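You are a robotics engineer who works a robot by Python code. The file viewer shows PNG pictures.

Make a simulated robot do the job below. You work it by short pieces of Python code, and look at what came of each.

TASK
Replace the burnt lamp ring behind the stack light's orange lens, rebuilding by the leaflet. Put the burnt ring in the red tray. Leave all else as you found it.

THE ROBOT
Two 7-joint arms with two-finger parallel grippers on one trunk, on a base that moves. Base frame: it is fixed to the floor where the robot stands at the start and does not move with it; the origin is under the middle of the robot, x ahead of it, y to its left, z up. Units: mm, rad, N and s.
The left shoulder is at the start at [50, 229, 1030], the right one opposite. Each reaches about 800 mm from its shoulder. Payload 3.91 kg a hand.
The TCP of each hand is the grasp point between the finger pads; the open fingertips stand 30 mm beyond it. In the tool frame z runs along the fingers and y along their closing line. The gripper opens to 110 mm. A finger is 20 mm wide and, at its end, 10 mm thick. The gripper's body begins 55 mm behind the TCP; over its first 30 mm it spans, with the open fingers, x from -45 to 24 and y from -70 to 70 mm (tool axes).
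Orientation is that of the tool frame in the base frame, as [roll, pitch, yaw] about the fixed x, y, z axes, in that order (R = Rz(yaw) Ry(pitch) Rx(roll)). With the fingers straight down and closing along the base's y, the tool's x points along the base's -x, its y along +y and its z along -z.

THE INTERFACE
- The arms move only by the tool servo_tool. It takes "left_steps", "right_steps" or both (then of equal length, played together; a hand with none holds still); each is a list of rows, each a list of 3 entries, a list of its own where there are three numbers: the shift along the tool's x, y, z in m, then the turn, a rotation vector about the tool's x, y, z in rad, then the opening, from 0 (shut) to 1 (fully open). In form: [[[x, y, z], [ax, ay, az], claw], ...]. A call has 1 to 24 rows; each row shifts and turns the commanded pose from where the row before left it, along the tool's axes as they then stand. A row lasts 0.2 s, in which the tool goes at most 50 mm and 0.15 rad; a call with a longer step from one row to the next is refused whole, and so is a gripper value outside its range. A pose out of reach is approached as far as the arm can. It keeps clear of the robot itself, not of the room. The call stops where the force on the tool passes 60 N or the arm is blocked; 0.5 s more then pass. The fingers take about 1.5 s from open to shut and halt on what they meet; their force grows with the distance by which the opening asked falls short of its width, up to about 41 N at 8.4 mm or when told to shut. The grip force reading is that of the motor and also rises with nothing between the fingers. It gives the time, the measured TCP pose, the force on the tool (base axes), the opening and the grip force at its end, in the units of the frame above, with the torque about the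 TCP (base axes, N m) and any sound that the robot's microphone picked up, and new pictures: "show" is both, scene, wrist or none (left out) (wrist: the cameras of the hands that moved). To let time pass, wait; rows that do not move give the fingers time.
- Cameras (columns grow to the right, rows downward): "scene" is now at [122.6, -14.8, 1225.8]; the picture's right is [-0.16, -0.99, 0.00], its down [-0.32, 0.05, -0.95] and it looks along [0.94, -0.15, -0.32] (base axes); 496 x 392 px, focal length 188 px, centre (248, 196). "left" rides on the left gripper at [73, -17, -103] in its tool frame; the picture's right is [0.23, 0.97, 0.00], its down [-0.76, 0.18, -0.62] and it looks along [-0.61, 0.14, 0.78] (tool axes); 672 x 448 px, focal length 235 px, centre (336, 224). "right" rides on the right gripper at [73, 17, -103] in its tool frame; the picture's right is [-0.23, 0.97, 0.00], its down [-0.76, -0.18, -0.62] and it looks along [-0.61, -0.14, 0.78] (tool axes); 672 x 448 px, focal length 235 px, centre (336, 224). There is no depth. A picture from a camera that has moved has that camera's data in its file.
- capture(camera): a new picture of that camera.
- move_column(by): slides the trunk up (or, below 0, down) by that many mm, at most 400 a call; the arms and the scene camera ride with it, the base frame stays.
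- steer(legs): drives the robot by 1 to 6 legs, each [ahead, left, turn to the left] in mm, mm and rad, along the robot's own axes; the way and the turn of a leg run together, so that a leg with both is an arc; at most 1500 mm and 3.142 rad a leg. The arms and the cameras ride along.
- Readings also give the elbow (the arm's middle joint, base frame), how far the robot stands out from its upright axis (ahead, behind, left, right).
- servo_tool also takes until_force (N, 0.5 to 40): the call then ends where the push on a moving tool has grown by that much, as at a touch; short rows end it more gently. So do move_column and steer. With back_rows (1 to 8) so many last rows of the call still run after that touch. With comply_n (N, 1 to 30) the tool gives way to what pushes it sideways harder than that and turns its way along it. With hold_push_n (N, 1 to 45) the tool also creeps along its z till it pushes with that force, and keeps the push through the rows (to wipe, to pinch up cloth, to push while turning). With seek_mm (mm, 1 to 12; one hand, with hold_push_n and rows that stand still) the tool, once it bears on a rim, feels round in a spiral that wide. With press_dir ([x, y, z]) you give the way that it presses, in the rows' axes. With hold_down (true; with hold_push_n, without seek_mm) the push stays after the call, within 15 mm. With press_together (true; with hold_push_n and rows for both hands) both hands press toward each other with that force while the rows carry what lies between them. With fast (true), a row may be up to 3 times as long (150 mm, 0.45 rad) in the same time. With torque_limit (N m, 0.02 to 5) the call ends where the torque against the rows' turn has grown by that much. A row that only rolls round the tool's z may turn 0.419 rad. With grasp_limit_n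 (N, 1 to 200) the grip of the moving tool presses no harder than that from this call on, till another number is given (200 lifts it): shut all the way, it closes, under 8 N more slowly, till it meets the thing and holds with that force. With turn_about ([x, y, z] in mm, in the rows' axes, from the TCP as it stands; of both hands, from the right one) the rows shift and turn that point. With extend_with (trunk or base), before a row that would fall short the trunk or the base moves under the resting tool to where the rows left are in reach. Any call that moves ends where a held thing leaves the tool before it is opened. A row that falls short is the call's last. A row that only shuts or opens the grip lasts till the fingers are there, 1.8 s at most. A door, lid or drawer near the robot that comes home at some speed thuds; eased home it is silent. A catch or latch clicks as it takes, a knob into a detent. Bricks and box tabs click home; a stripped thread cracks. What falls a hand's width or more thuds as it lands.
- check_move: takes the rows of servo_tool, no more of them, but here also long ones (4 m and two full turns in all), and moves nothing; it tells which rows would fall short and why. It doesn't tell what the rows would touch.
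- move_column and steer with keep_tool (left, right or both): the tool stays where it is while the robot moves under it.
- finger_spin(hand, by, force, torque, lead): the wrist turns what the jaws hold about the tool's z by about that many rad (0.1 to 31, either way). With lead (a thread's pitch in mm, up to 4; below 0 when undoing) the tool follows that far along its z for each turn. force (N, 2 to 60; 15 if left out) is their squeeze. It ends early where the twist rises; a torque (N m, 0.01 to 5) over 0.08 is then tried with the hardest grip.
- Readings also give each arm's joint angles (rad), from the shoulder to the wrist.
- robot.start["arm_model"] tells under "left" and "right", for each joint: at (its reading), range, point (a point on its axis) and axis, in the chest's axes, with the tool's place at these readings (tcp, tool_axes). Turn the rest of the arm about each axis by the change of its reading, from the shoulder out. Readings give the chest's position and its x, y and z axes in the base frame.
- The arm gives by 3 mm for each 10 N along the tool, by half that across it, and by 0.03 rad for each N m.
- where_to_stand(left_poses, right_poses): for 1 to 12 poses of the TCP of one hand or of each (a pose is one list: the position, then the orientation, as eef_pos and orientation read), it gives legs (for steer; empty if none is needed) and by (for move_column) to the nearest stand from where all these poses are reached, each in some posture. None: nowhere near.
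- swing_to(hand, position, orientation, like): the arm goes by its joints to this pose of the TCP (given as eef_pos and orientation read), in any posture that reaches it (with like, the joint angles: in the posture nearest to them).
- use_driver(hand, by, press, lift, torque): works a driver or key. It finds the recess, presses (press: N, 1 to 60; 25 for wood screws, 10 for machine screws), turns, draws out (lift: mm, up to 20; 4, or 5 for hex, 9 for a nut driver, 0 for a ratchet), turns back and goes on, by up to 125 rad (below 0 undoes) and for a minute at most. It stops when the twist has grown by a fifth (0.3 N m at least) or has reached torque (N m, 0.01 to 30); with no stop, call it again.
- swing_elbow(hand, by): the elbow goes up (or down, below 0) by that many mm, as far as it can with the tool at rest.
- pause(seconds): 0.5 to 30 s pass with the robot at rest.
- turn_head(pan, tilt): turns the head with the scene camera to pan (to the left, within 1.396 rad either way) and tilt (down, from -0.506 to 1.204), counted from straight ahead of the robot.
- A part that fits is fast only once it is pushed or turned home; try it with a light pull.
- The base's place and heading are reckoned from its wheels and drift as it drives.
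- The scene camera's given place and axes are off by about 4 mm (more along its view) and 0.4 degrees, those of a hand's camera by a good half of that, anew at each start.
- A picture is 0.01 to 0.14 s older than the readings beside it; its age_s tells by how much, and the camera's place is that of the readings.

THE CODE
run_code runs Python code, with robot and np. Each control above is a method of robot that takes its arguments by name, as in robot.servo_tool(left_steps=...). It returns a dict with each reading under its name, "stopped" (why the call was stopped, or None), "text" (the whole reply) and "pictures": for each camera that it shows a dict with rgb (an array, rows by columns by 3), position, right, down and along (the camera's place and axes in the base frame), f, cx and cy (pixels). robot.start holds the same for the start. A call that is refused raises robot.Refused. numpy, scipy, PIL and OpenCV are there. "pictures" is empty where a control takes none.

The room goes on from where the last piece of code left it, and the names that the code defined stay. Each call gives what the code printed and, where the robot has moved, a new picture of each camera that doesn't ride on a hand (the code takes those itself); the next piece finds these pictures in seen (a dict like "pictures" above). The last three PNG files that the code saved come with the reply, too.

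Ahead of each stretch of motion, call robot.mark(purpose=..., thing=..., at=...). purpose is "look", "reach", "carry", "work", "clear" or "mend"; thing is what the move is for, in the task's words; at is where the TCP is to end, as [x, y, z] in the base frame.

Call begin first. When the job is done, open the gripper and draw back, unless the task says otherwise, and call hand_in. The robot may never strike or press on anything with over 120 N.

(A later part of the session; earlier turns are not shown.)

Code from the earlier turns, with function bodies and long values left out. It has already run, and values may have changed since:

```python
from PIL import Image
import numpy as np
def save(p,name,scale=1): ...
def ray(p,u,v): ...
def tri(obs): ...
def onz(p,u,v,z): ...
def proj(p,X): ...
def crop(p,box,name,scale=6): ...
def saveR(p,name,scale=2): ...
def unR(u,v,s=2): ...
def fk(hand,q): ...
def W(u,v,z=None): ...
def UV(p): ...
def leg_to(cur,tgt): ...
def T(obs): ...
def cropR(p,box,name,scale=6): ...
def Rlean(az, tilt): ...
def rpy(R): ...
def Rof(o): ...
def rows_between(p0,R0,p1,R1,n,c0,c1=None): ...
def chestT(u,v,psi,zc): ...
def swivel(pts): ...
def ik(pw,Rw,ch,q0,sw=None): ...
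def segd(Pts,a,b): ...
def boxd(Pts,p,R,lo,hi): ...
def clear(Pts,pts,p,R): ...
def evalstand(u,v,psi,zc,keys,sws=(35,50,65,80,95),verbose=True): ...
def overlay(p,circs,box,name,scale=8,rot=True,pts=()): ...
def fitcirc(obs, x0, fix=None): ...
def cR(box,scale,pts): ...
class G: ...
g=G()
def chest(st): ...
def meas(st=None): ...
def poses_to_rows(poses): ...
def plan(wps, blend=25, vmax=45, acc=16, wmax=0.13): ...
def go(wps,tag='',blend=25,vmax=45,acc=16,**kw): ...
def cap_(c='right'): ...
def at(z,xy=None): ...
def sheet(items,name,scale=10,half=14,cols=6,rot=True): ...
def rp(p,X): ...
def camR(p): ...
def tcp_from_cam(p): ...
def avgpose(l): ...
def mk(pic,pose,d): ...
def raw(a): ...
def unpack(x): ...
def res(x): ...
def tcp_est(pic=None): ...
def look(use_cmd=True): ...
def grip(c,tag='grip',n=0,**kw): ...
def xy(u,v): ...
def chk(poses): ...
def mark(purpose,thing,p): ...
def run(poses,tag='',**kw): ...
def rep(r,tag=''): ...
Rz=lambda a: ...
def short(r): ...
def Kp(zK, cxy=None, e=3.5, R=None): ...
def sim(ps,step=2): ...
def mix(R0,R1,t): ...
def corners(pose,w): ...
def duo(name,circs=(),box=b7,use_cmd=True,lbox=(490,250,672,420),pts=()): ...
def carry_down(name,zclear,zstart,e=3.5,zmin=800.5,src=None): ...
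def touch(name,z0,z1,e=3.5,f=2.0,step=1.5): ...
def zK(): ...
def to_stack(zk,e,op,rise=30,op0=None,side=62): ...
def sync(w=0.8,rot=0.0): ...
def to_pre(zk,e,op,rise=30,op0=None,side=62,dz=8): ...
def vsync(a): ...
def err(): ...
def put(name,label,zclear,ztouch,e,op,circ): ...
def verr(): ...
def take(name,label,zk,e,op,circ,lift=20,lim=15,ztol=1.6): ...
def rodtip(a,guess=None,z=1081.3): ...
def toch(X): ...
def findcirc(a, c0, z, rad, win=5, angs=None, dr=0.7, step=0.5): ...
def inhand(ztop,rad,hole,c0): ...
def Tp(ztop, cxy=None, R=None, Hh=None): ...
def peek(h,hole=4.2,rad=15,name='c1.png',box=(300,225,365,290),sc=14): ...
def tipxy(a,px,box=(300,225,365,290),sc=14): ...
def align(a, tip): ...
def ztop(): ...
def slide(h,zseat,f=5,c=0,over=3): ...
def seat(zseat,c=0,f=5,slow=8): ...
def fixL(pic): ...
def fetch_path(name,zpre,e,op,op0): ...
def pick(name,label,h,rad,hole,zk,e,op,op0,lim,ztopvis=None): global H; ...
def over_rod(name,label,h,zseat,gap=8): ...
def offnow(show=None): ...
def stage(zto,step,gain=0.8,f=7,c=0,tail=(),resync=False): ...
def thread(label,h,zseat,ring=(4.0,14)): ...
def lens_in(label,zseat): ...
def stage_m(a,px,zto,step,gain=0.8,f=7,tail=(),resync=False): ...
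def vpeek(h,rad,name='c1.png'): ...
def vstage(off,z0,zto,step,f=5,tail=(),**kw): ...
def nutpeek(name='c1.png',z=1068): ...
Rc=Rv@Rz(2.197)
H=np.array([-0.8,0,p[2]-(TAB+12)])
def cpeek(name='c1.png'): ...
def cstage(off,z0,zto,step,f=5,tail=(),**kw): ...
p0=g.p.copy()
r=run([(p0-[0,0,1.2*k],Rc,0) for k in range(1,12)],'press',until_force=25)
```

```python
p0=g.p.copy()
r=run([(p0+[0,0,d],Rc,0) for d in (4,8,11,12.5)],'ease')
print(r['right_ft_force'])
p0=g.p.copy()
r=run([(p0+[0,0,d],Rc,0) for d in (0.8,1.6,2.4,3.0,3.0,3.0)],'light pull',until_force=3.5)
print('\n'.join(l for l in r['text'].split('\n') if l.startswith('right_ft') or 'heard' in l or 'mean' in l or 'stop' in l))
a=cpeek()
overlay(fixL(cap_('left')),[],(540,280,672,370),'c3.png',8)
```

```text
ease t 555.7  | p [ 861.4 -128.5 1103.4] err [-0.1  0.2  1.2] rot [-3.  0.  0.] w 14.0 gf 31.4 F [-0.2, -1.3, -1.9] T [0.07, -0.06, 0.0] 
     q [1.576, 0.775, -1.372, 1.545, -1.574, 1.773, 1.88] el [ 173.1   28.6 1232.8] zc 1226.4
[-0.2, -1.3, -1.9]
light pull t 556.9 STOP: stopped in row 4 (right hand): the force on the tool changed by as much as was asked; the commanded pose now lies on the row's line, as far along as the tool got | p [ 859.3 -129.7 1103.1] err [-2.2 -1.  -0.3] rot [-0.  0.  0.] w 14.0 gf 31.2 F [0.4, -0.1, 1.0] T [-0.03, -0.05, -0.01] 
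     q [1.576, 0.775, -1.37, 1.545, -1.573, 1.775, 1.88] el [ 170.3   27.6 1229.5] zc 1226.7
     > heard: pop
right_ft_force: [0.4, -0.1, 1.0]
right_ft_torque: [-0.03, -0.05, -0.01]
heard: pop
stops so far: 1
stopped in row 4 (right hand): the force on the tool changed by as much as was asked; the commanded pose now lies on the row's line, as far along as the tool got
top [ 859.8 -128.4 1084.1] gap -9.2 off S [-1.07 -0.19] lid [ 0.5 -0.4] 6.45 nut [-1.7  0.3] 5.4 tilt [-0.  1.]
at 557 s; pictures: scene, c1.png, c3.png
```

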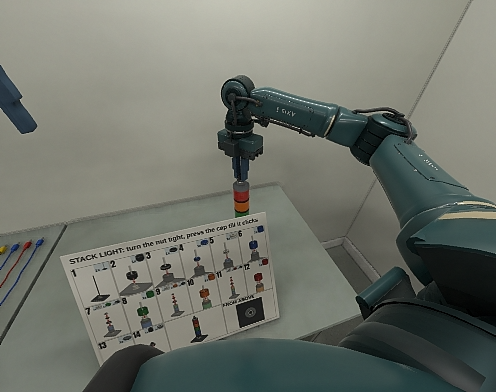

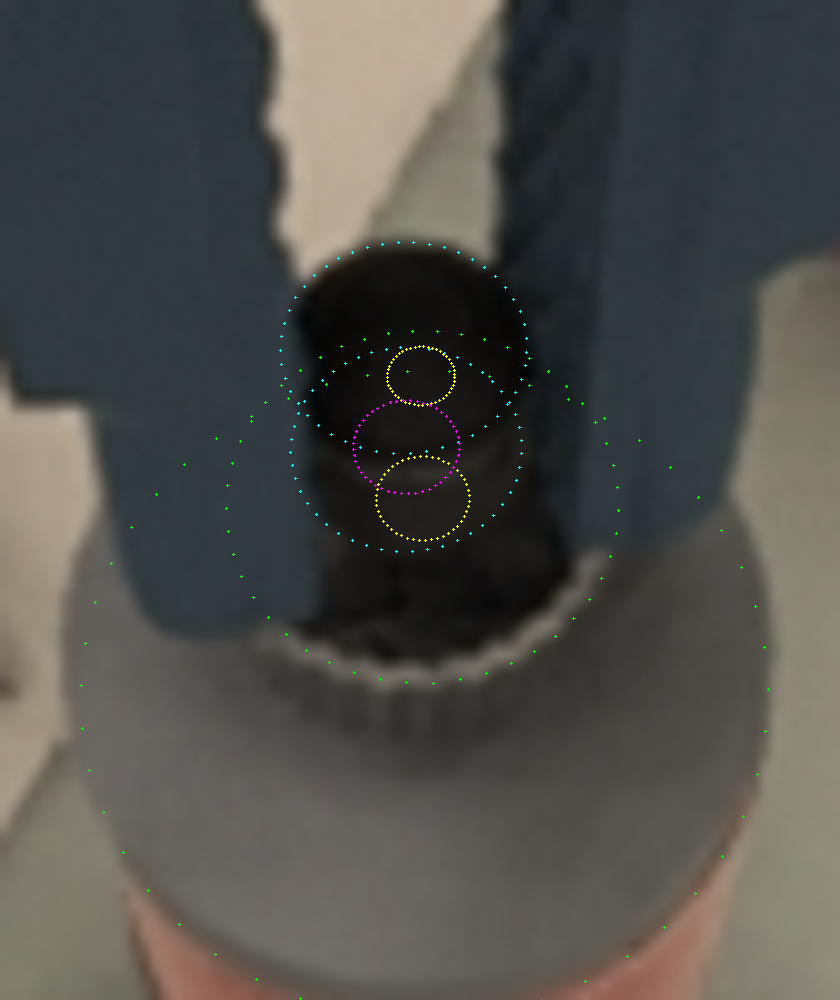

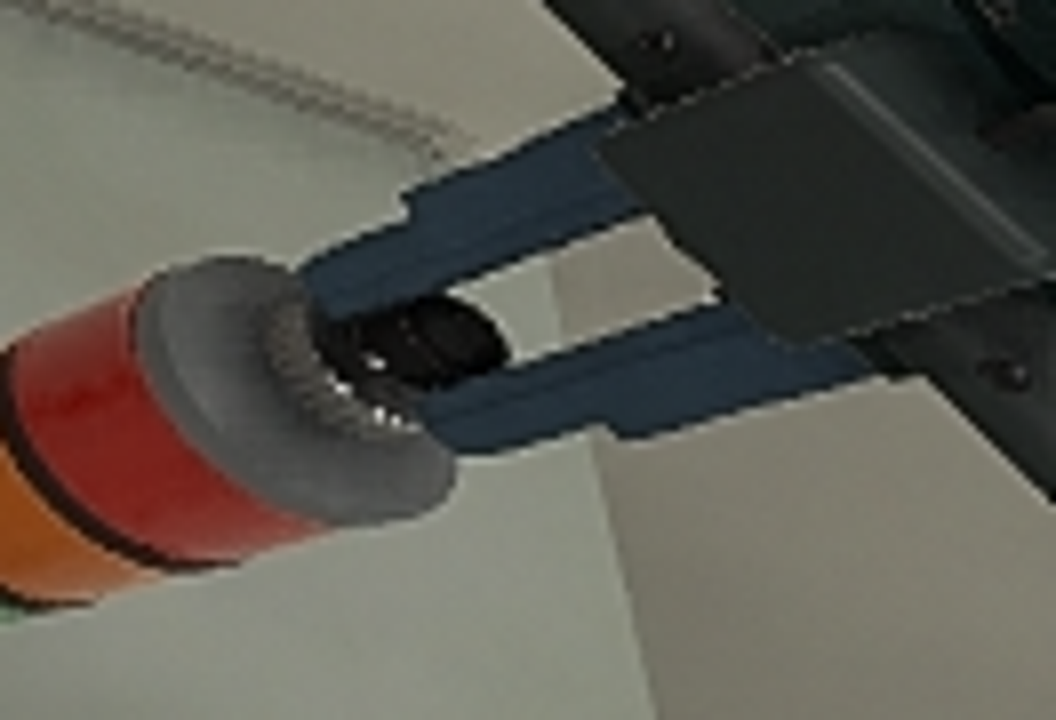

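```python
mark('mend','cap (lift clear and press home again)',Tp(1083,R=Rc))
p0=g.p.copy()
r=run([(p0+[0,0,d],Rc,0) for d in (3,7,10.5)],'lift')
a=cpeek()
overlay(fixL(cap_('left')),[],(540,280,672,370),'c3.png',8)
```

```text
lift t 558.0  | p [ 860.5 -127.  1114.8] err [-1.   1.7  0.9] rot [0. 1. 0.] w 14.0 gf 31.7 F [0.4, 0.2, 0.8] T [0.0, -0.01, 0.0] 
     q [1.593, 0.768, -1.361, 1.536, -1.56, 1.798, 1.881] el [ 173.4   30.5 1235.8] zc 1226.6
top [ 860.4 -126.5 1094.8] gap 1.5 off S [-0.46  1.7 ] lid [1.4 0.3] 6.04 nut [-0.8  1.3] 5.82 tilt [ 0. -0.]
at 558 s; pictures: scene, c1.png, c3.png
```

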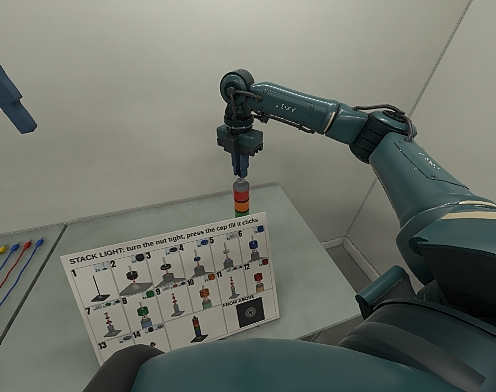

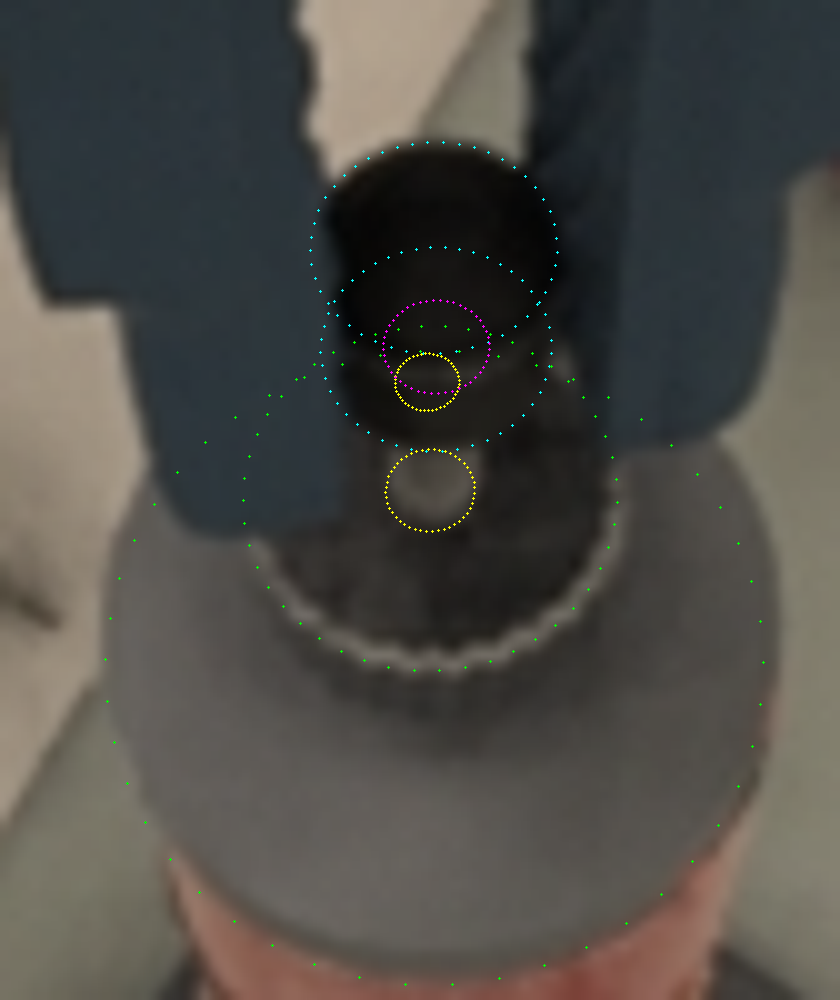

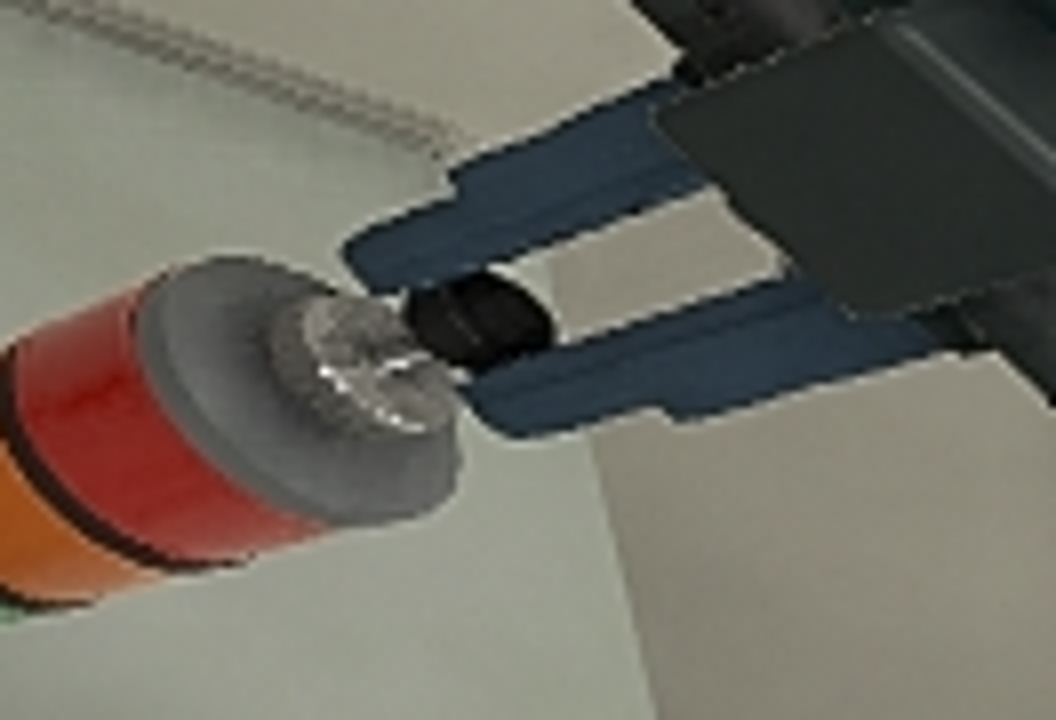

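```python
r=cstage(0.7*np.array([-0.8,1.5]),1094.8,1092.5,1.5,f=5,tail=np.arange(1091,1079,-1.5))
zc=(g.p+g.R@H)[2];print(r['stopped'],zc)
if r['stopped'] and zc<1086:
    p0=g.p.copy()
    r=run([(p0-[0,0,1.2*k],Rc,0) for k in range(1,13)],'press',until_force=26)
    print('\n'.join(l for l in r['text'].split('\n') if l.startswith('right_ft') or 'heard' in l or 'mean' in l or 'stop' in l))
a=cpeek()
overlay(fixL(cap_('left')),[],(540,280,672,370),'c3.png',8)
```

```text
down t 560.8 STOP: stopped in row 11 (right hand): the force on the tool changed by as much as was asked; the commanded pose now lies on the row's line, as far along as the tool got | p [ 861.7 -129.1 1103.7] err [ 0.2 -0.4  1. ] rot [0. 1. 0.] w 14.0 gf 31.6 F [0.9, 0.3, 0.7] T [0.01, 0.0, -0.04] 
     q [1.574, 0.775, -1.368, 1.541, -1.573, 1.777, 1.876] el [ 170.9   27.4 1231.4] zc 1226.6
stopped in row 11 (right hand): the force on the tool changed by as much as was asked; the commanded pose now lies on the row's line, as far along as the tool got 1083.4137011953612
press t 563.5  | p [ 860.5 -129.  1099. ] err [-1.  -0.3 10.7] rot [ 8. -7. -1.] w 14.3 gf 32.4 F [-0.4, 0.3, 21.5] T [-0.02, 0.04, 0.03] 
     q [1.562, 0.78, -1.367, 1.545, -1.583, 1.761, 1.874] el [ 172.3   23.3 1232.7] zc 1227.4
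     > heard: snap
right_ft_force: [-0.4, 0.3, 21.5]
right_ft_torque: [-0.02, 0.04, 0.03]
heard: snap
stops so far: 1
top [ 860.7 -128.2 1080.1] gap -13.2 off S [-0.2   0.05] lid [1.2 0.1] 6.29 nut [-1.1  0.5] 5.05 tilt [7. 7.]
at 564 s; pictures: scene, c1.png, c3.png
```

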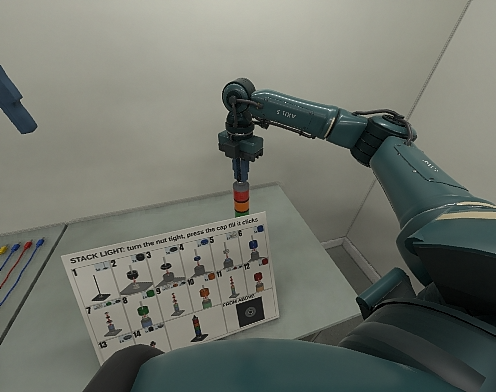

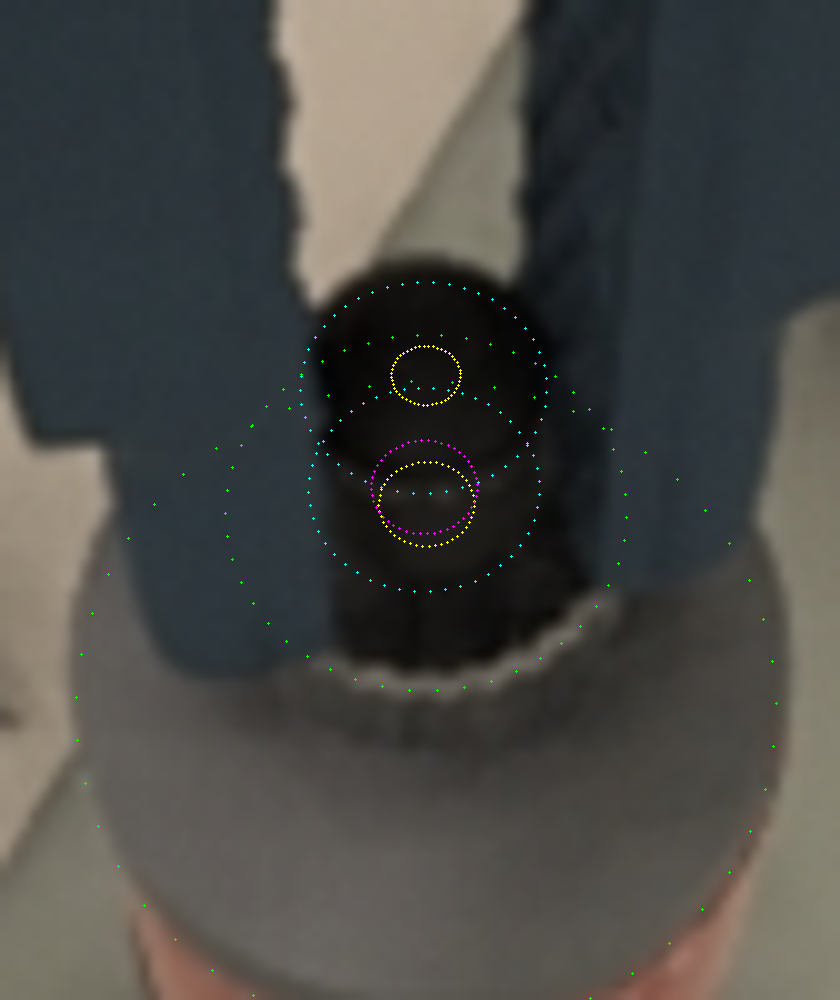

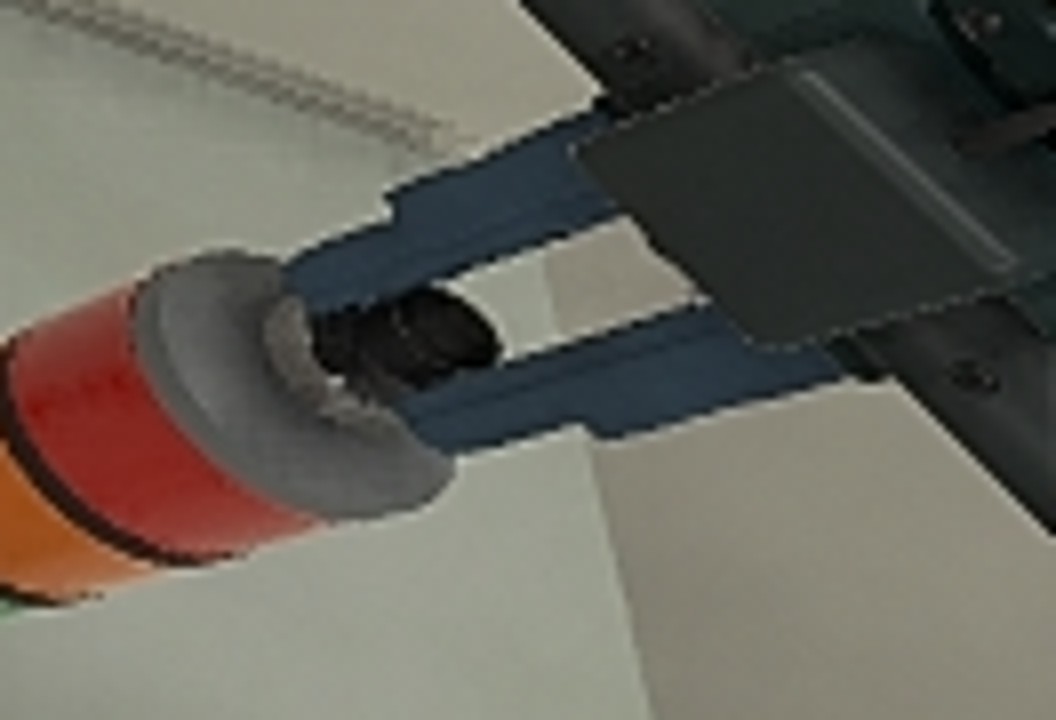

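```python
mark('work','cap (light pull)',at(1101))
def fz(r):
    return (r.get('right_mean force') or r['right_ft_force'])[2]
F0=21.5;p0=g.p.copy()
r=run([(p0+[0,0,d],Rc,0) for d in (3,6,8,8,8)],'ease')
F1=fz(r);k=max((F0-F1)/8,1.7);d=(F1+1.8)/k;print(F1,k,d)
if d>0.2:
    p0=g.p.copy()
    r=run([(p0+[0,0,x],Rc,0) for x in (d*0.6,d,d,d)],'light pull')
print('\n'.join(l for l in r['text'].split('\n') if l.startswith('right_ft') or 'heard' in l or 'mean' in l or 'stop' in l))
a=cpeek()
```

```text
ease t 564.6  | p [ 860.7 -128.9 1098.6] err [-0.8 -0.2  2.3] rot [5. 1. 1.] w 14.4 gf 31.2 F [-2.1, 1.6, 7.2] T [0.07, 0.01, 0.04] 
     q [1.564, 0.778, -1.367, 1.545, -1.58, 1.766, 1.874] el [ 172.3   23.3 1232.7] zc 1228.0
     > right_mean force: [-1.31, 1.27, 7.16]
7.16 1.7925 4.998605299860531
light pull t 565.5  | p [ 862.2 -128.2 1099.3] err [ 0.7  0.5 -2. ] rot [0. 5. 2.] w 14.4 gf 31.5 F [-2.9, 0.9, -5.5] T [0.03, 0.05, 0.01] 
     q [1.566, 0.775, -1.367, 1.541, -1.578, 1.772, 1.876] el [ 167.7   28.2 1226.8] zc 1227.1
     > right_mean force: [-2.04, 0.86, -4.32]
left_mean force: [-0.01, -0.26, -0.09]
right_ft_force: [-2.9, 0.9, -5.5]
right_mean force: [-2.04, 0.86, -4.32]
right_ft_torque: [0.03, 0.05, 0.01]
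stops so far: 1
top [ 861.5 -127.6 1080.2] gap -13.1 off S [0.55 0.61] lid [1.8 0.8] 6.43 nut [-0.7  1.2] 4.96 tilt [-4.  0.]
at 566 s; pictures: scene, c1.png
```

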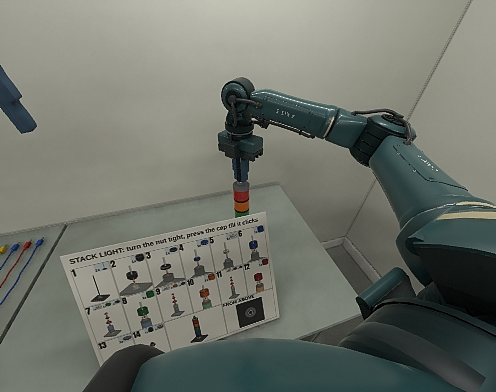

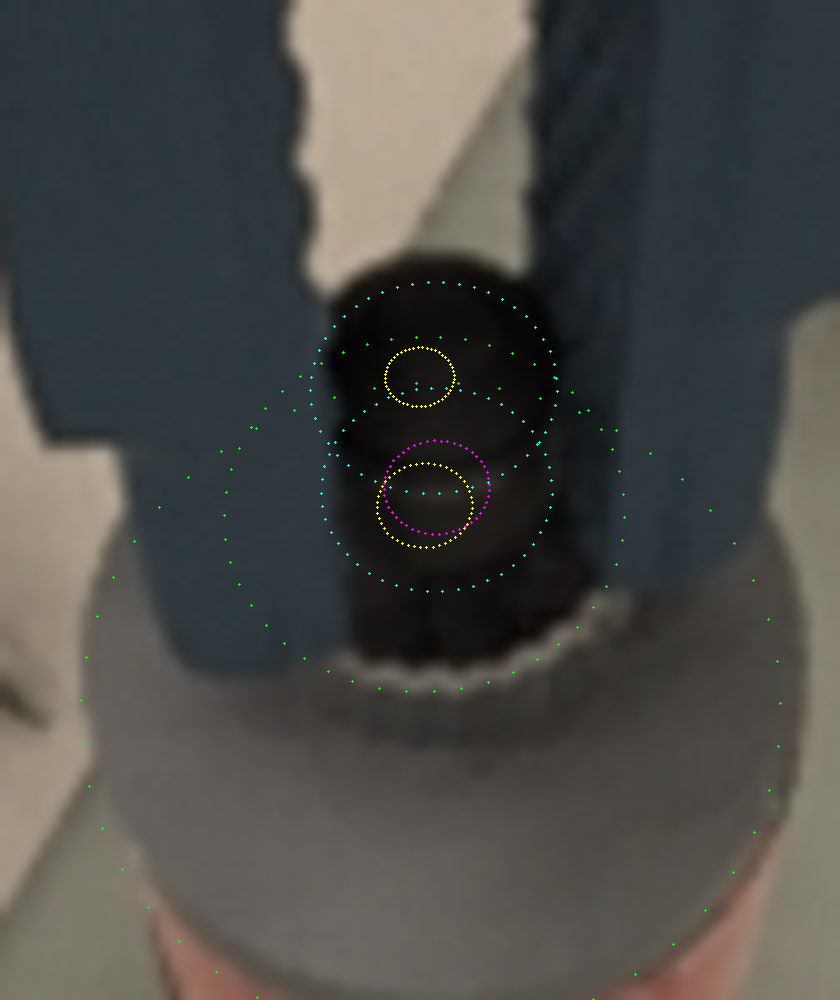

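```python
end=at(1165,xy(290,130))
mark('clear','cap',end)
p0=g.p.copy()
r=run([(p0-[0,0,2.2],Rc,0),(p0-[0,0,2.2],Rc,34)],'let go')
print([l for l in r['text'].split('\n') if 'heard' in l],r['right_width'])
a=look(False)
cc=np.array([672,448])-proj(a,at(1072));bx=(int(cc[0]-42),int(cc[1]-45),int(cc[0]+42),int(cc[1]+55))
overlay(a,[(at(1083),7.2),(at(1071),7.2),(at(1066.2),12.6,(0,255,0))],bx,'c1.png',10)
assert r['right_width']>25
wps=[(at(1140),Rc,60,25),(end,Rc,110)]
ps=plan(wps,blend=[12]);t=chk(ps)
```

```text
let go t 566.4  | p [ 861.2 -130.3 1100.3] err [-0.3 -1.6  1.2] rot [2. 4. 1.] w 33.9 gf 0.0 F [0.2, 0.4, 0.4] T [0.02, -0.01, -0.02] 
     q [1.567, 0.778, -1.367, 1.541, -1.576, 1.773, 1.874] el [ 172.1   27.3 1233.3] zc 1227.3
[] 33.9
check 8 every row is in reach
at 566 s; pictures: scene, c1.png
```

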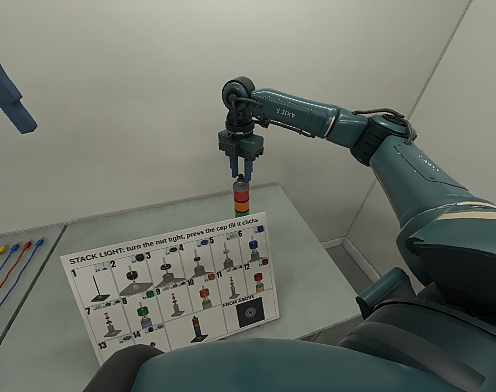

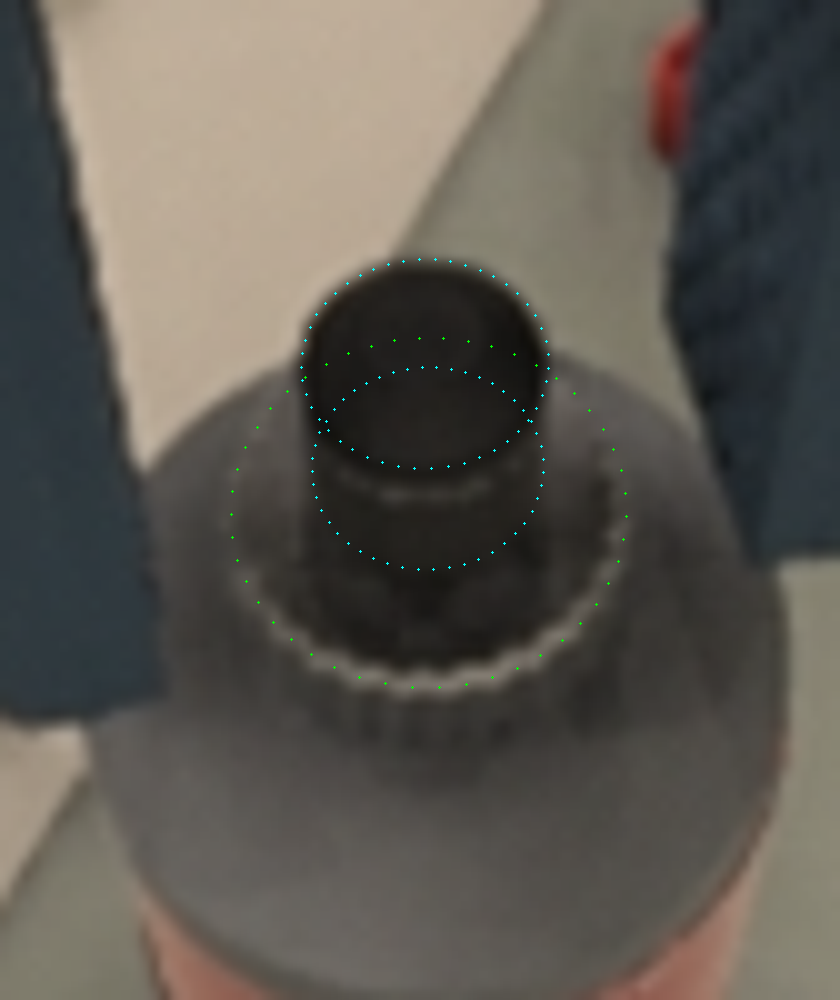

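```python
r=run(ps,'draw back');print(r['stopped'])
L=fixL(cap_('left'))
overlay(L,[],(480,250,672,420),'c1.png',6)
Image.fromarray(np.asarray(L['rgb']).astype('uint8')[::-1,::-1]).resize((1344,896),Image.BICUBIC).save('c2.png')
Rr=cap_('right')
Image.fromarray(np.asarray(Rr['rgb']).astype('uint8')[::-1,::-1]).resize((1344,896),Image.BICUBIC).save('c3.png')
```

```text
draw back t 568.4  | p [ 820.4 -269.8 1163.8] err [-0.8 -1.3 -1.2] rot [-1. -2.  1.] w 107.4 gf 0.1 F [-0.1, 0.4, 0.0] T [0.03, -0.02, 0.02] 
     q [1.724, 1.183, -1.351, 1.782, -1.435, 1.911, 1.74] el [  85.4  -66.1 1250.6] zc 1227.0
None
at 568 s; pictures: scene, c1.png, c2.png, c3.png
```

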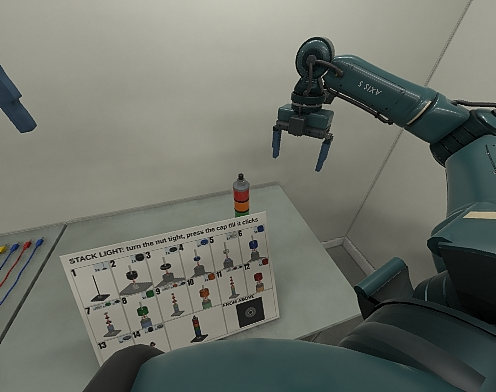

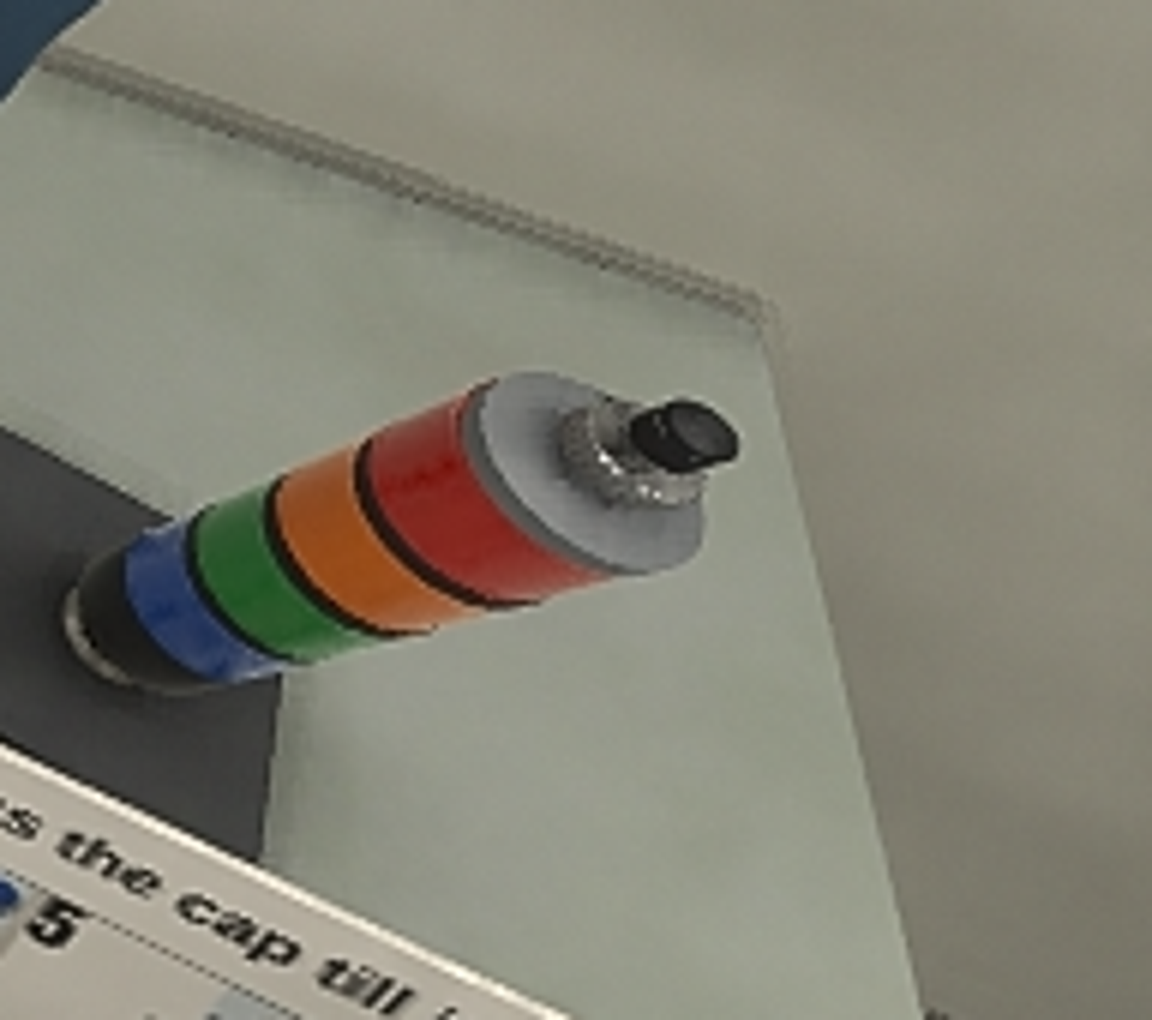

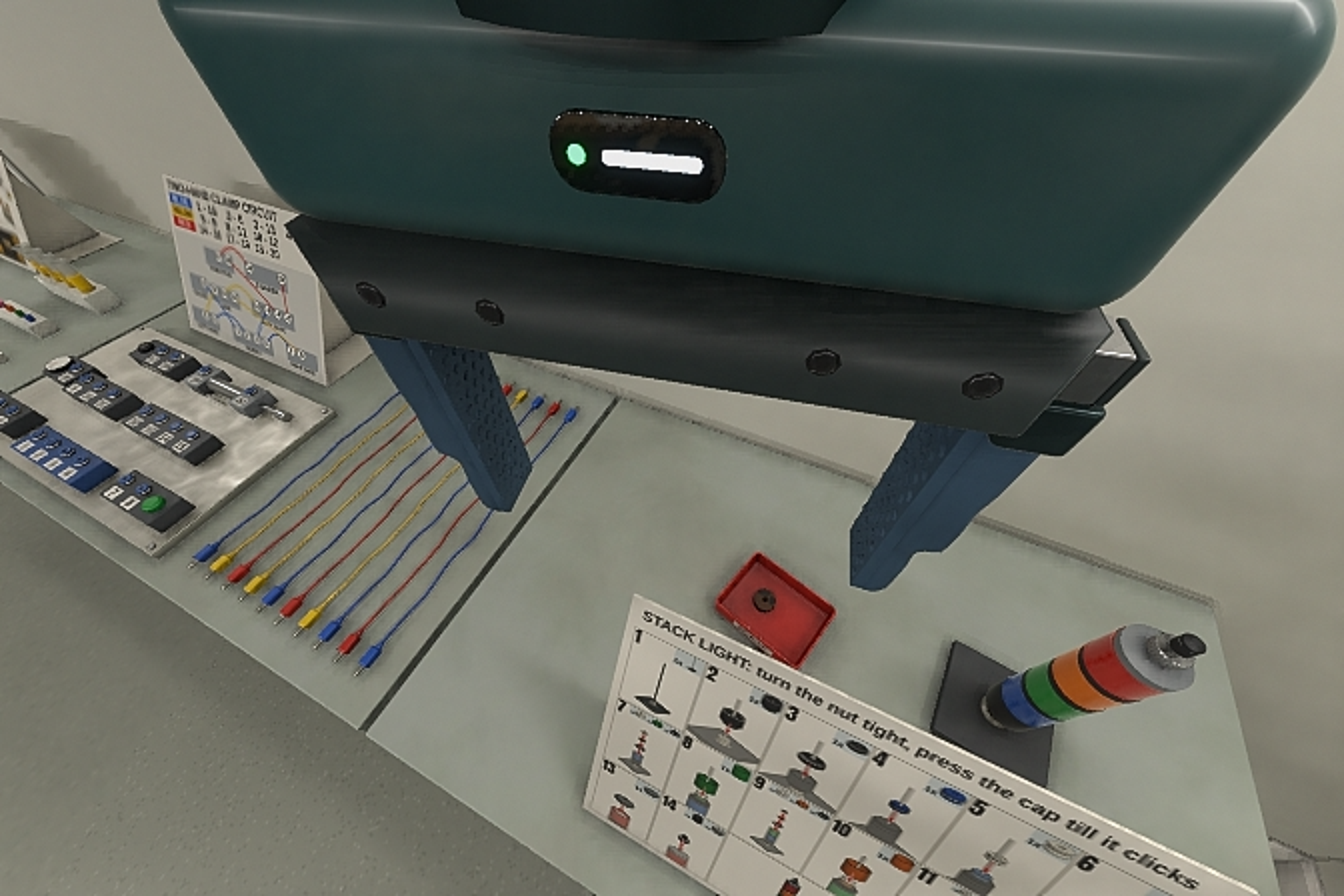

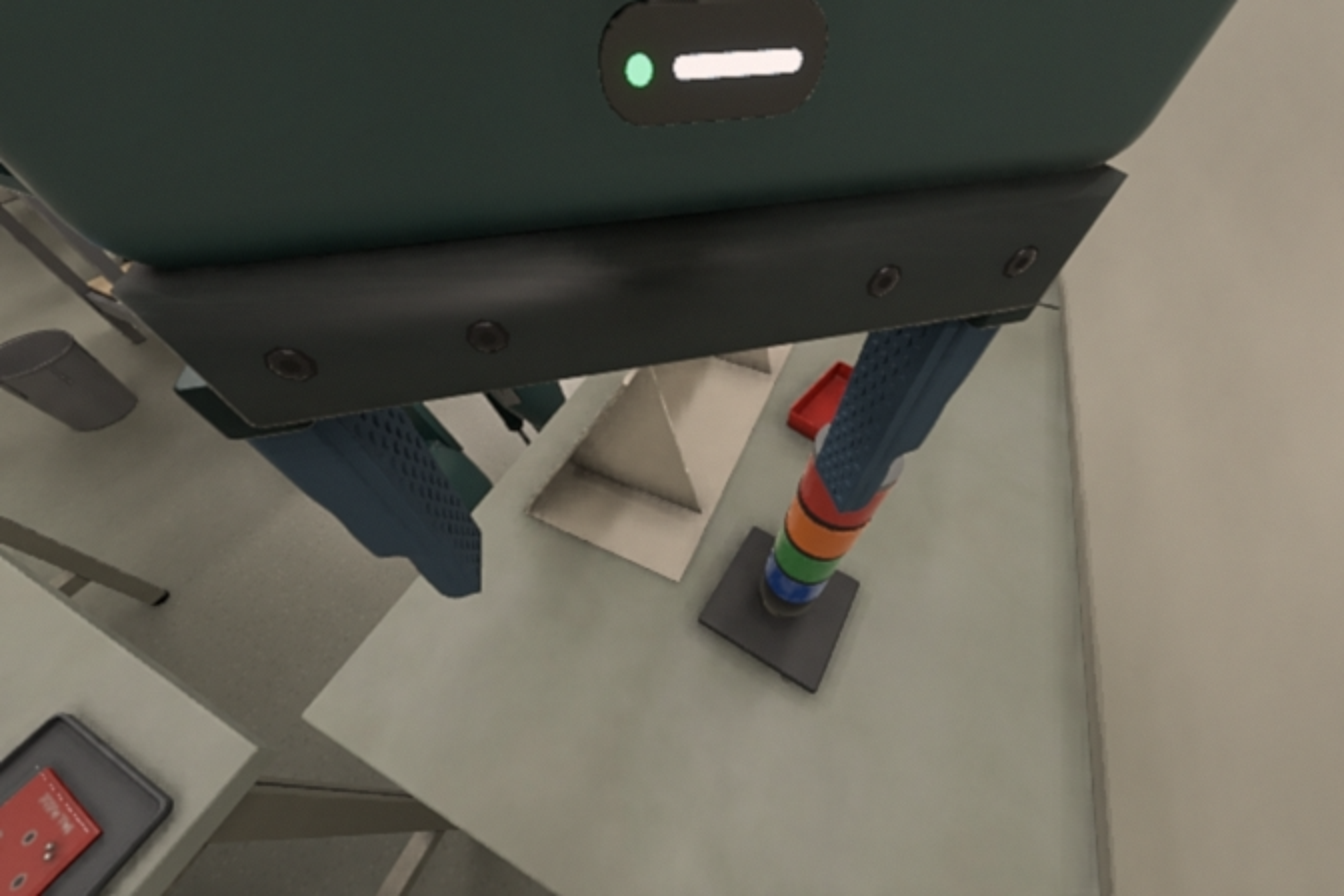

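Request:
hand_in()

```text
Handed in.
```

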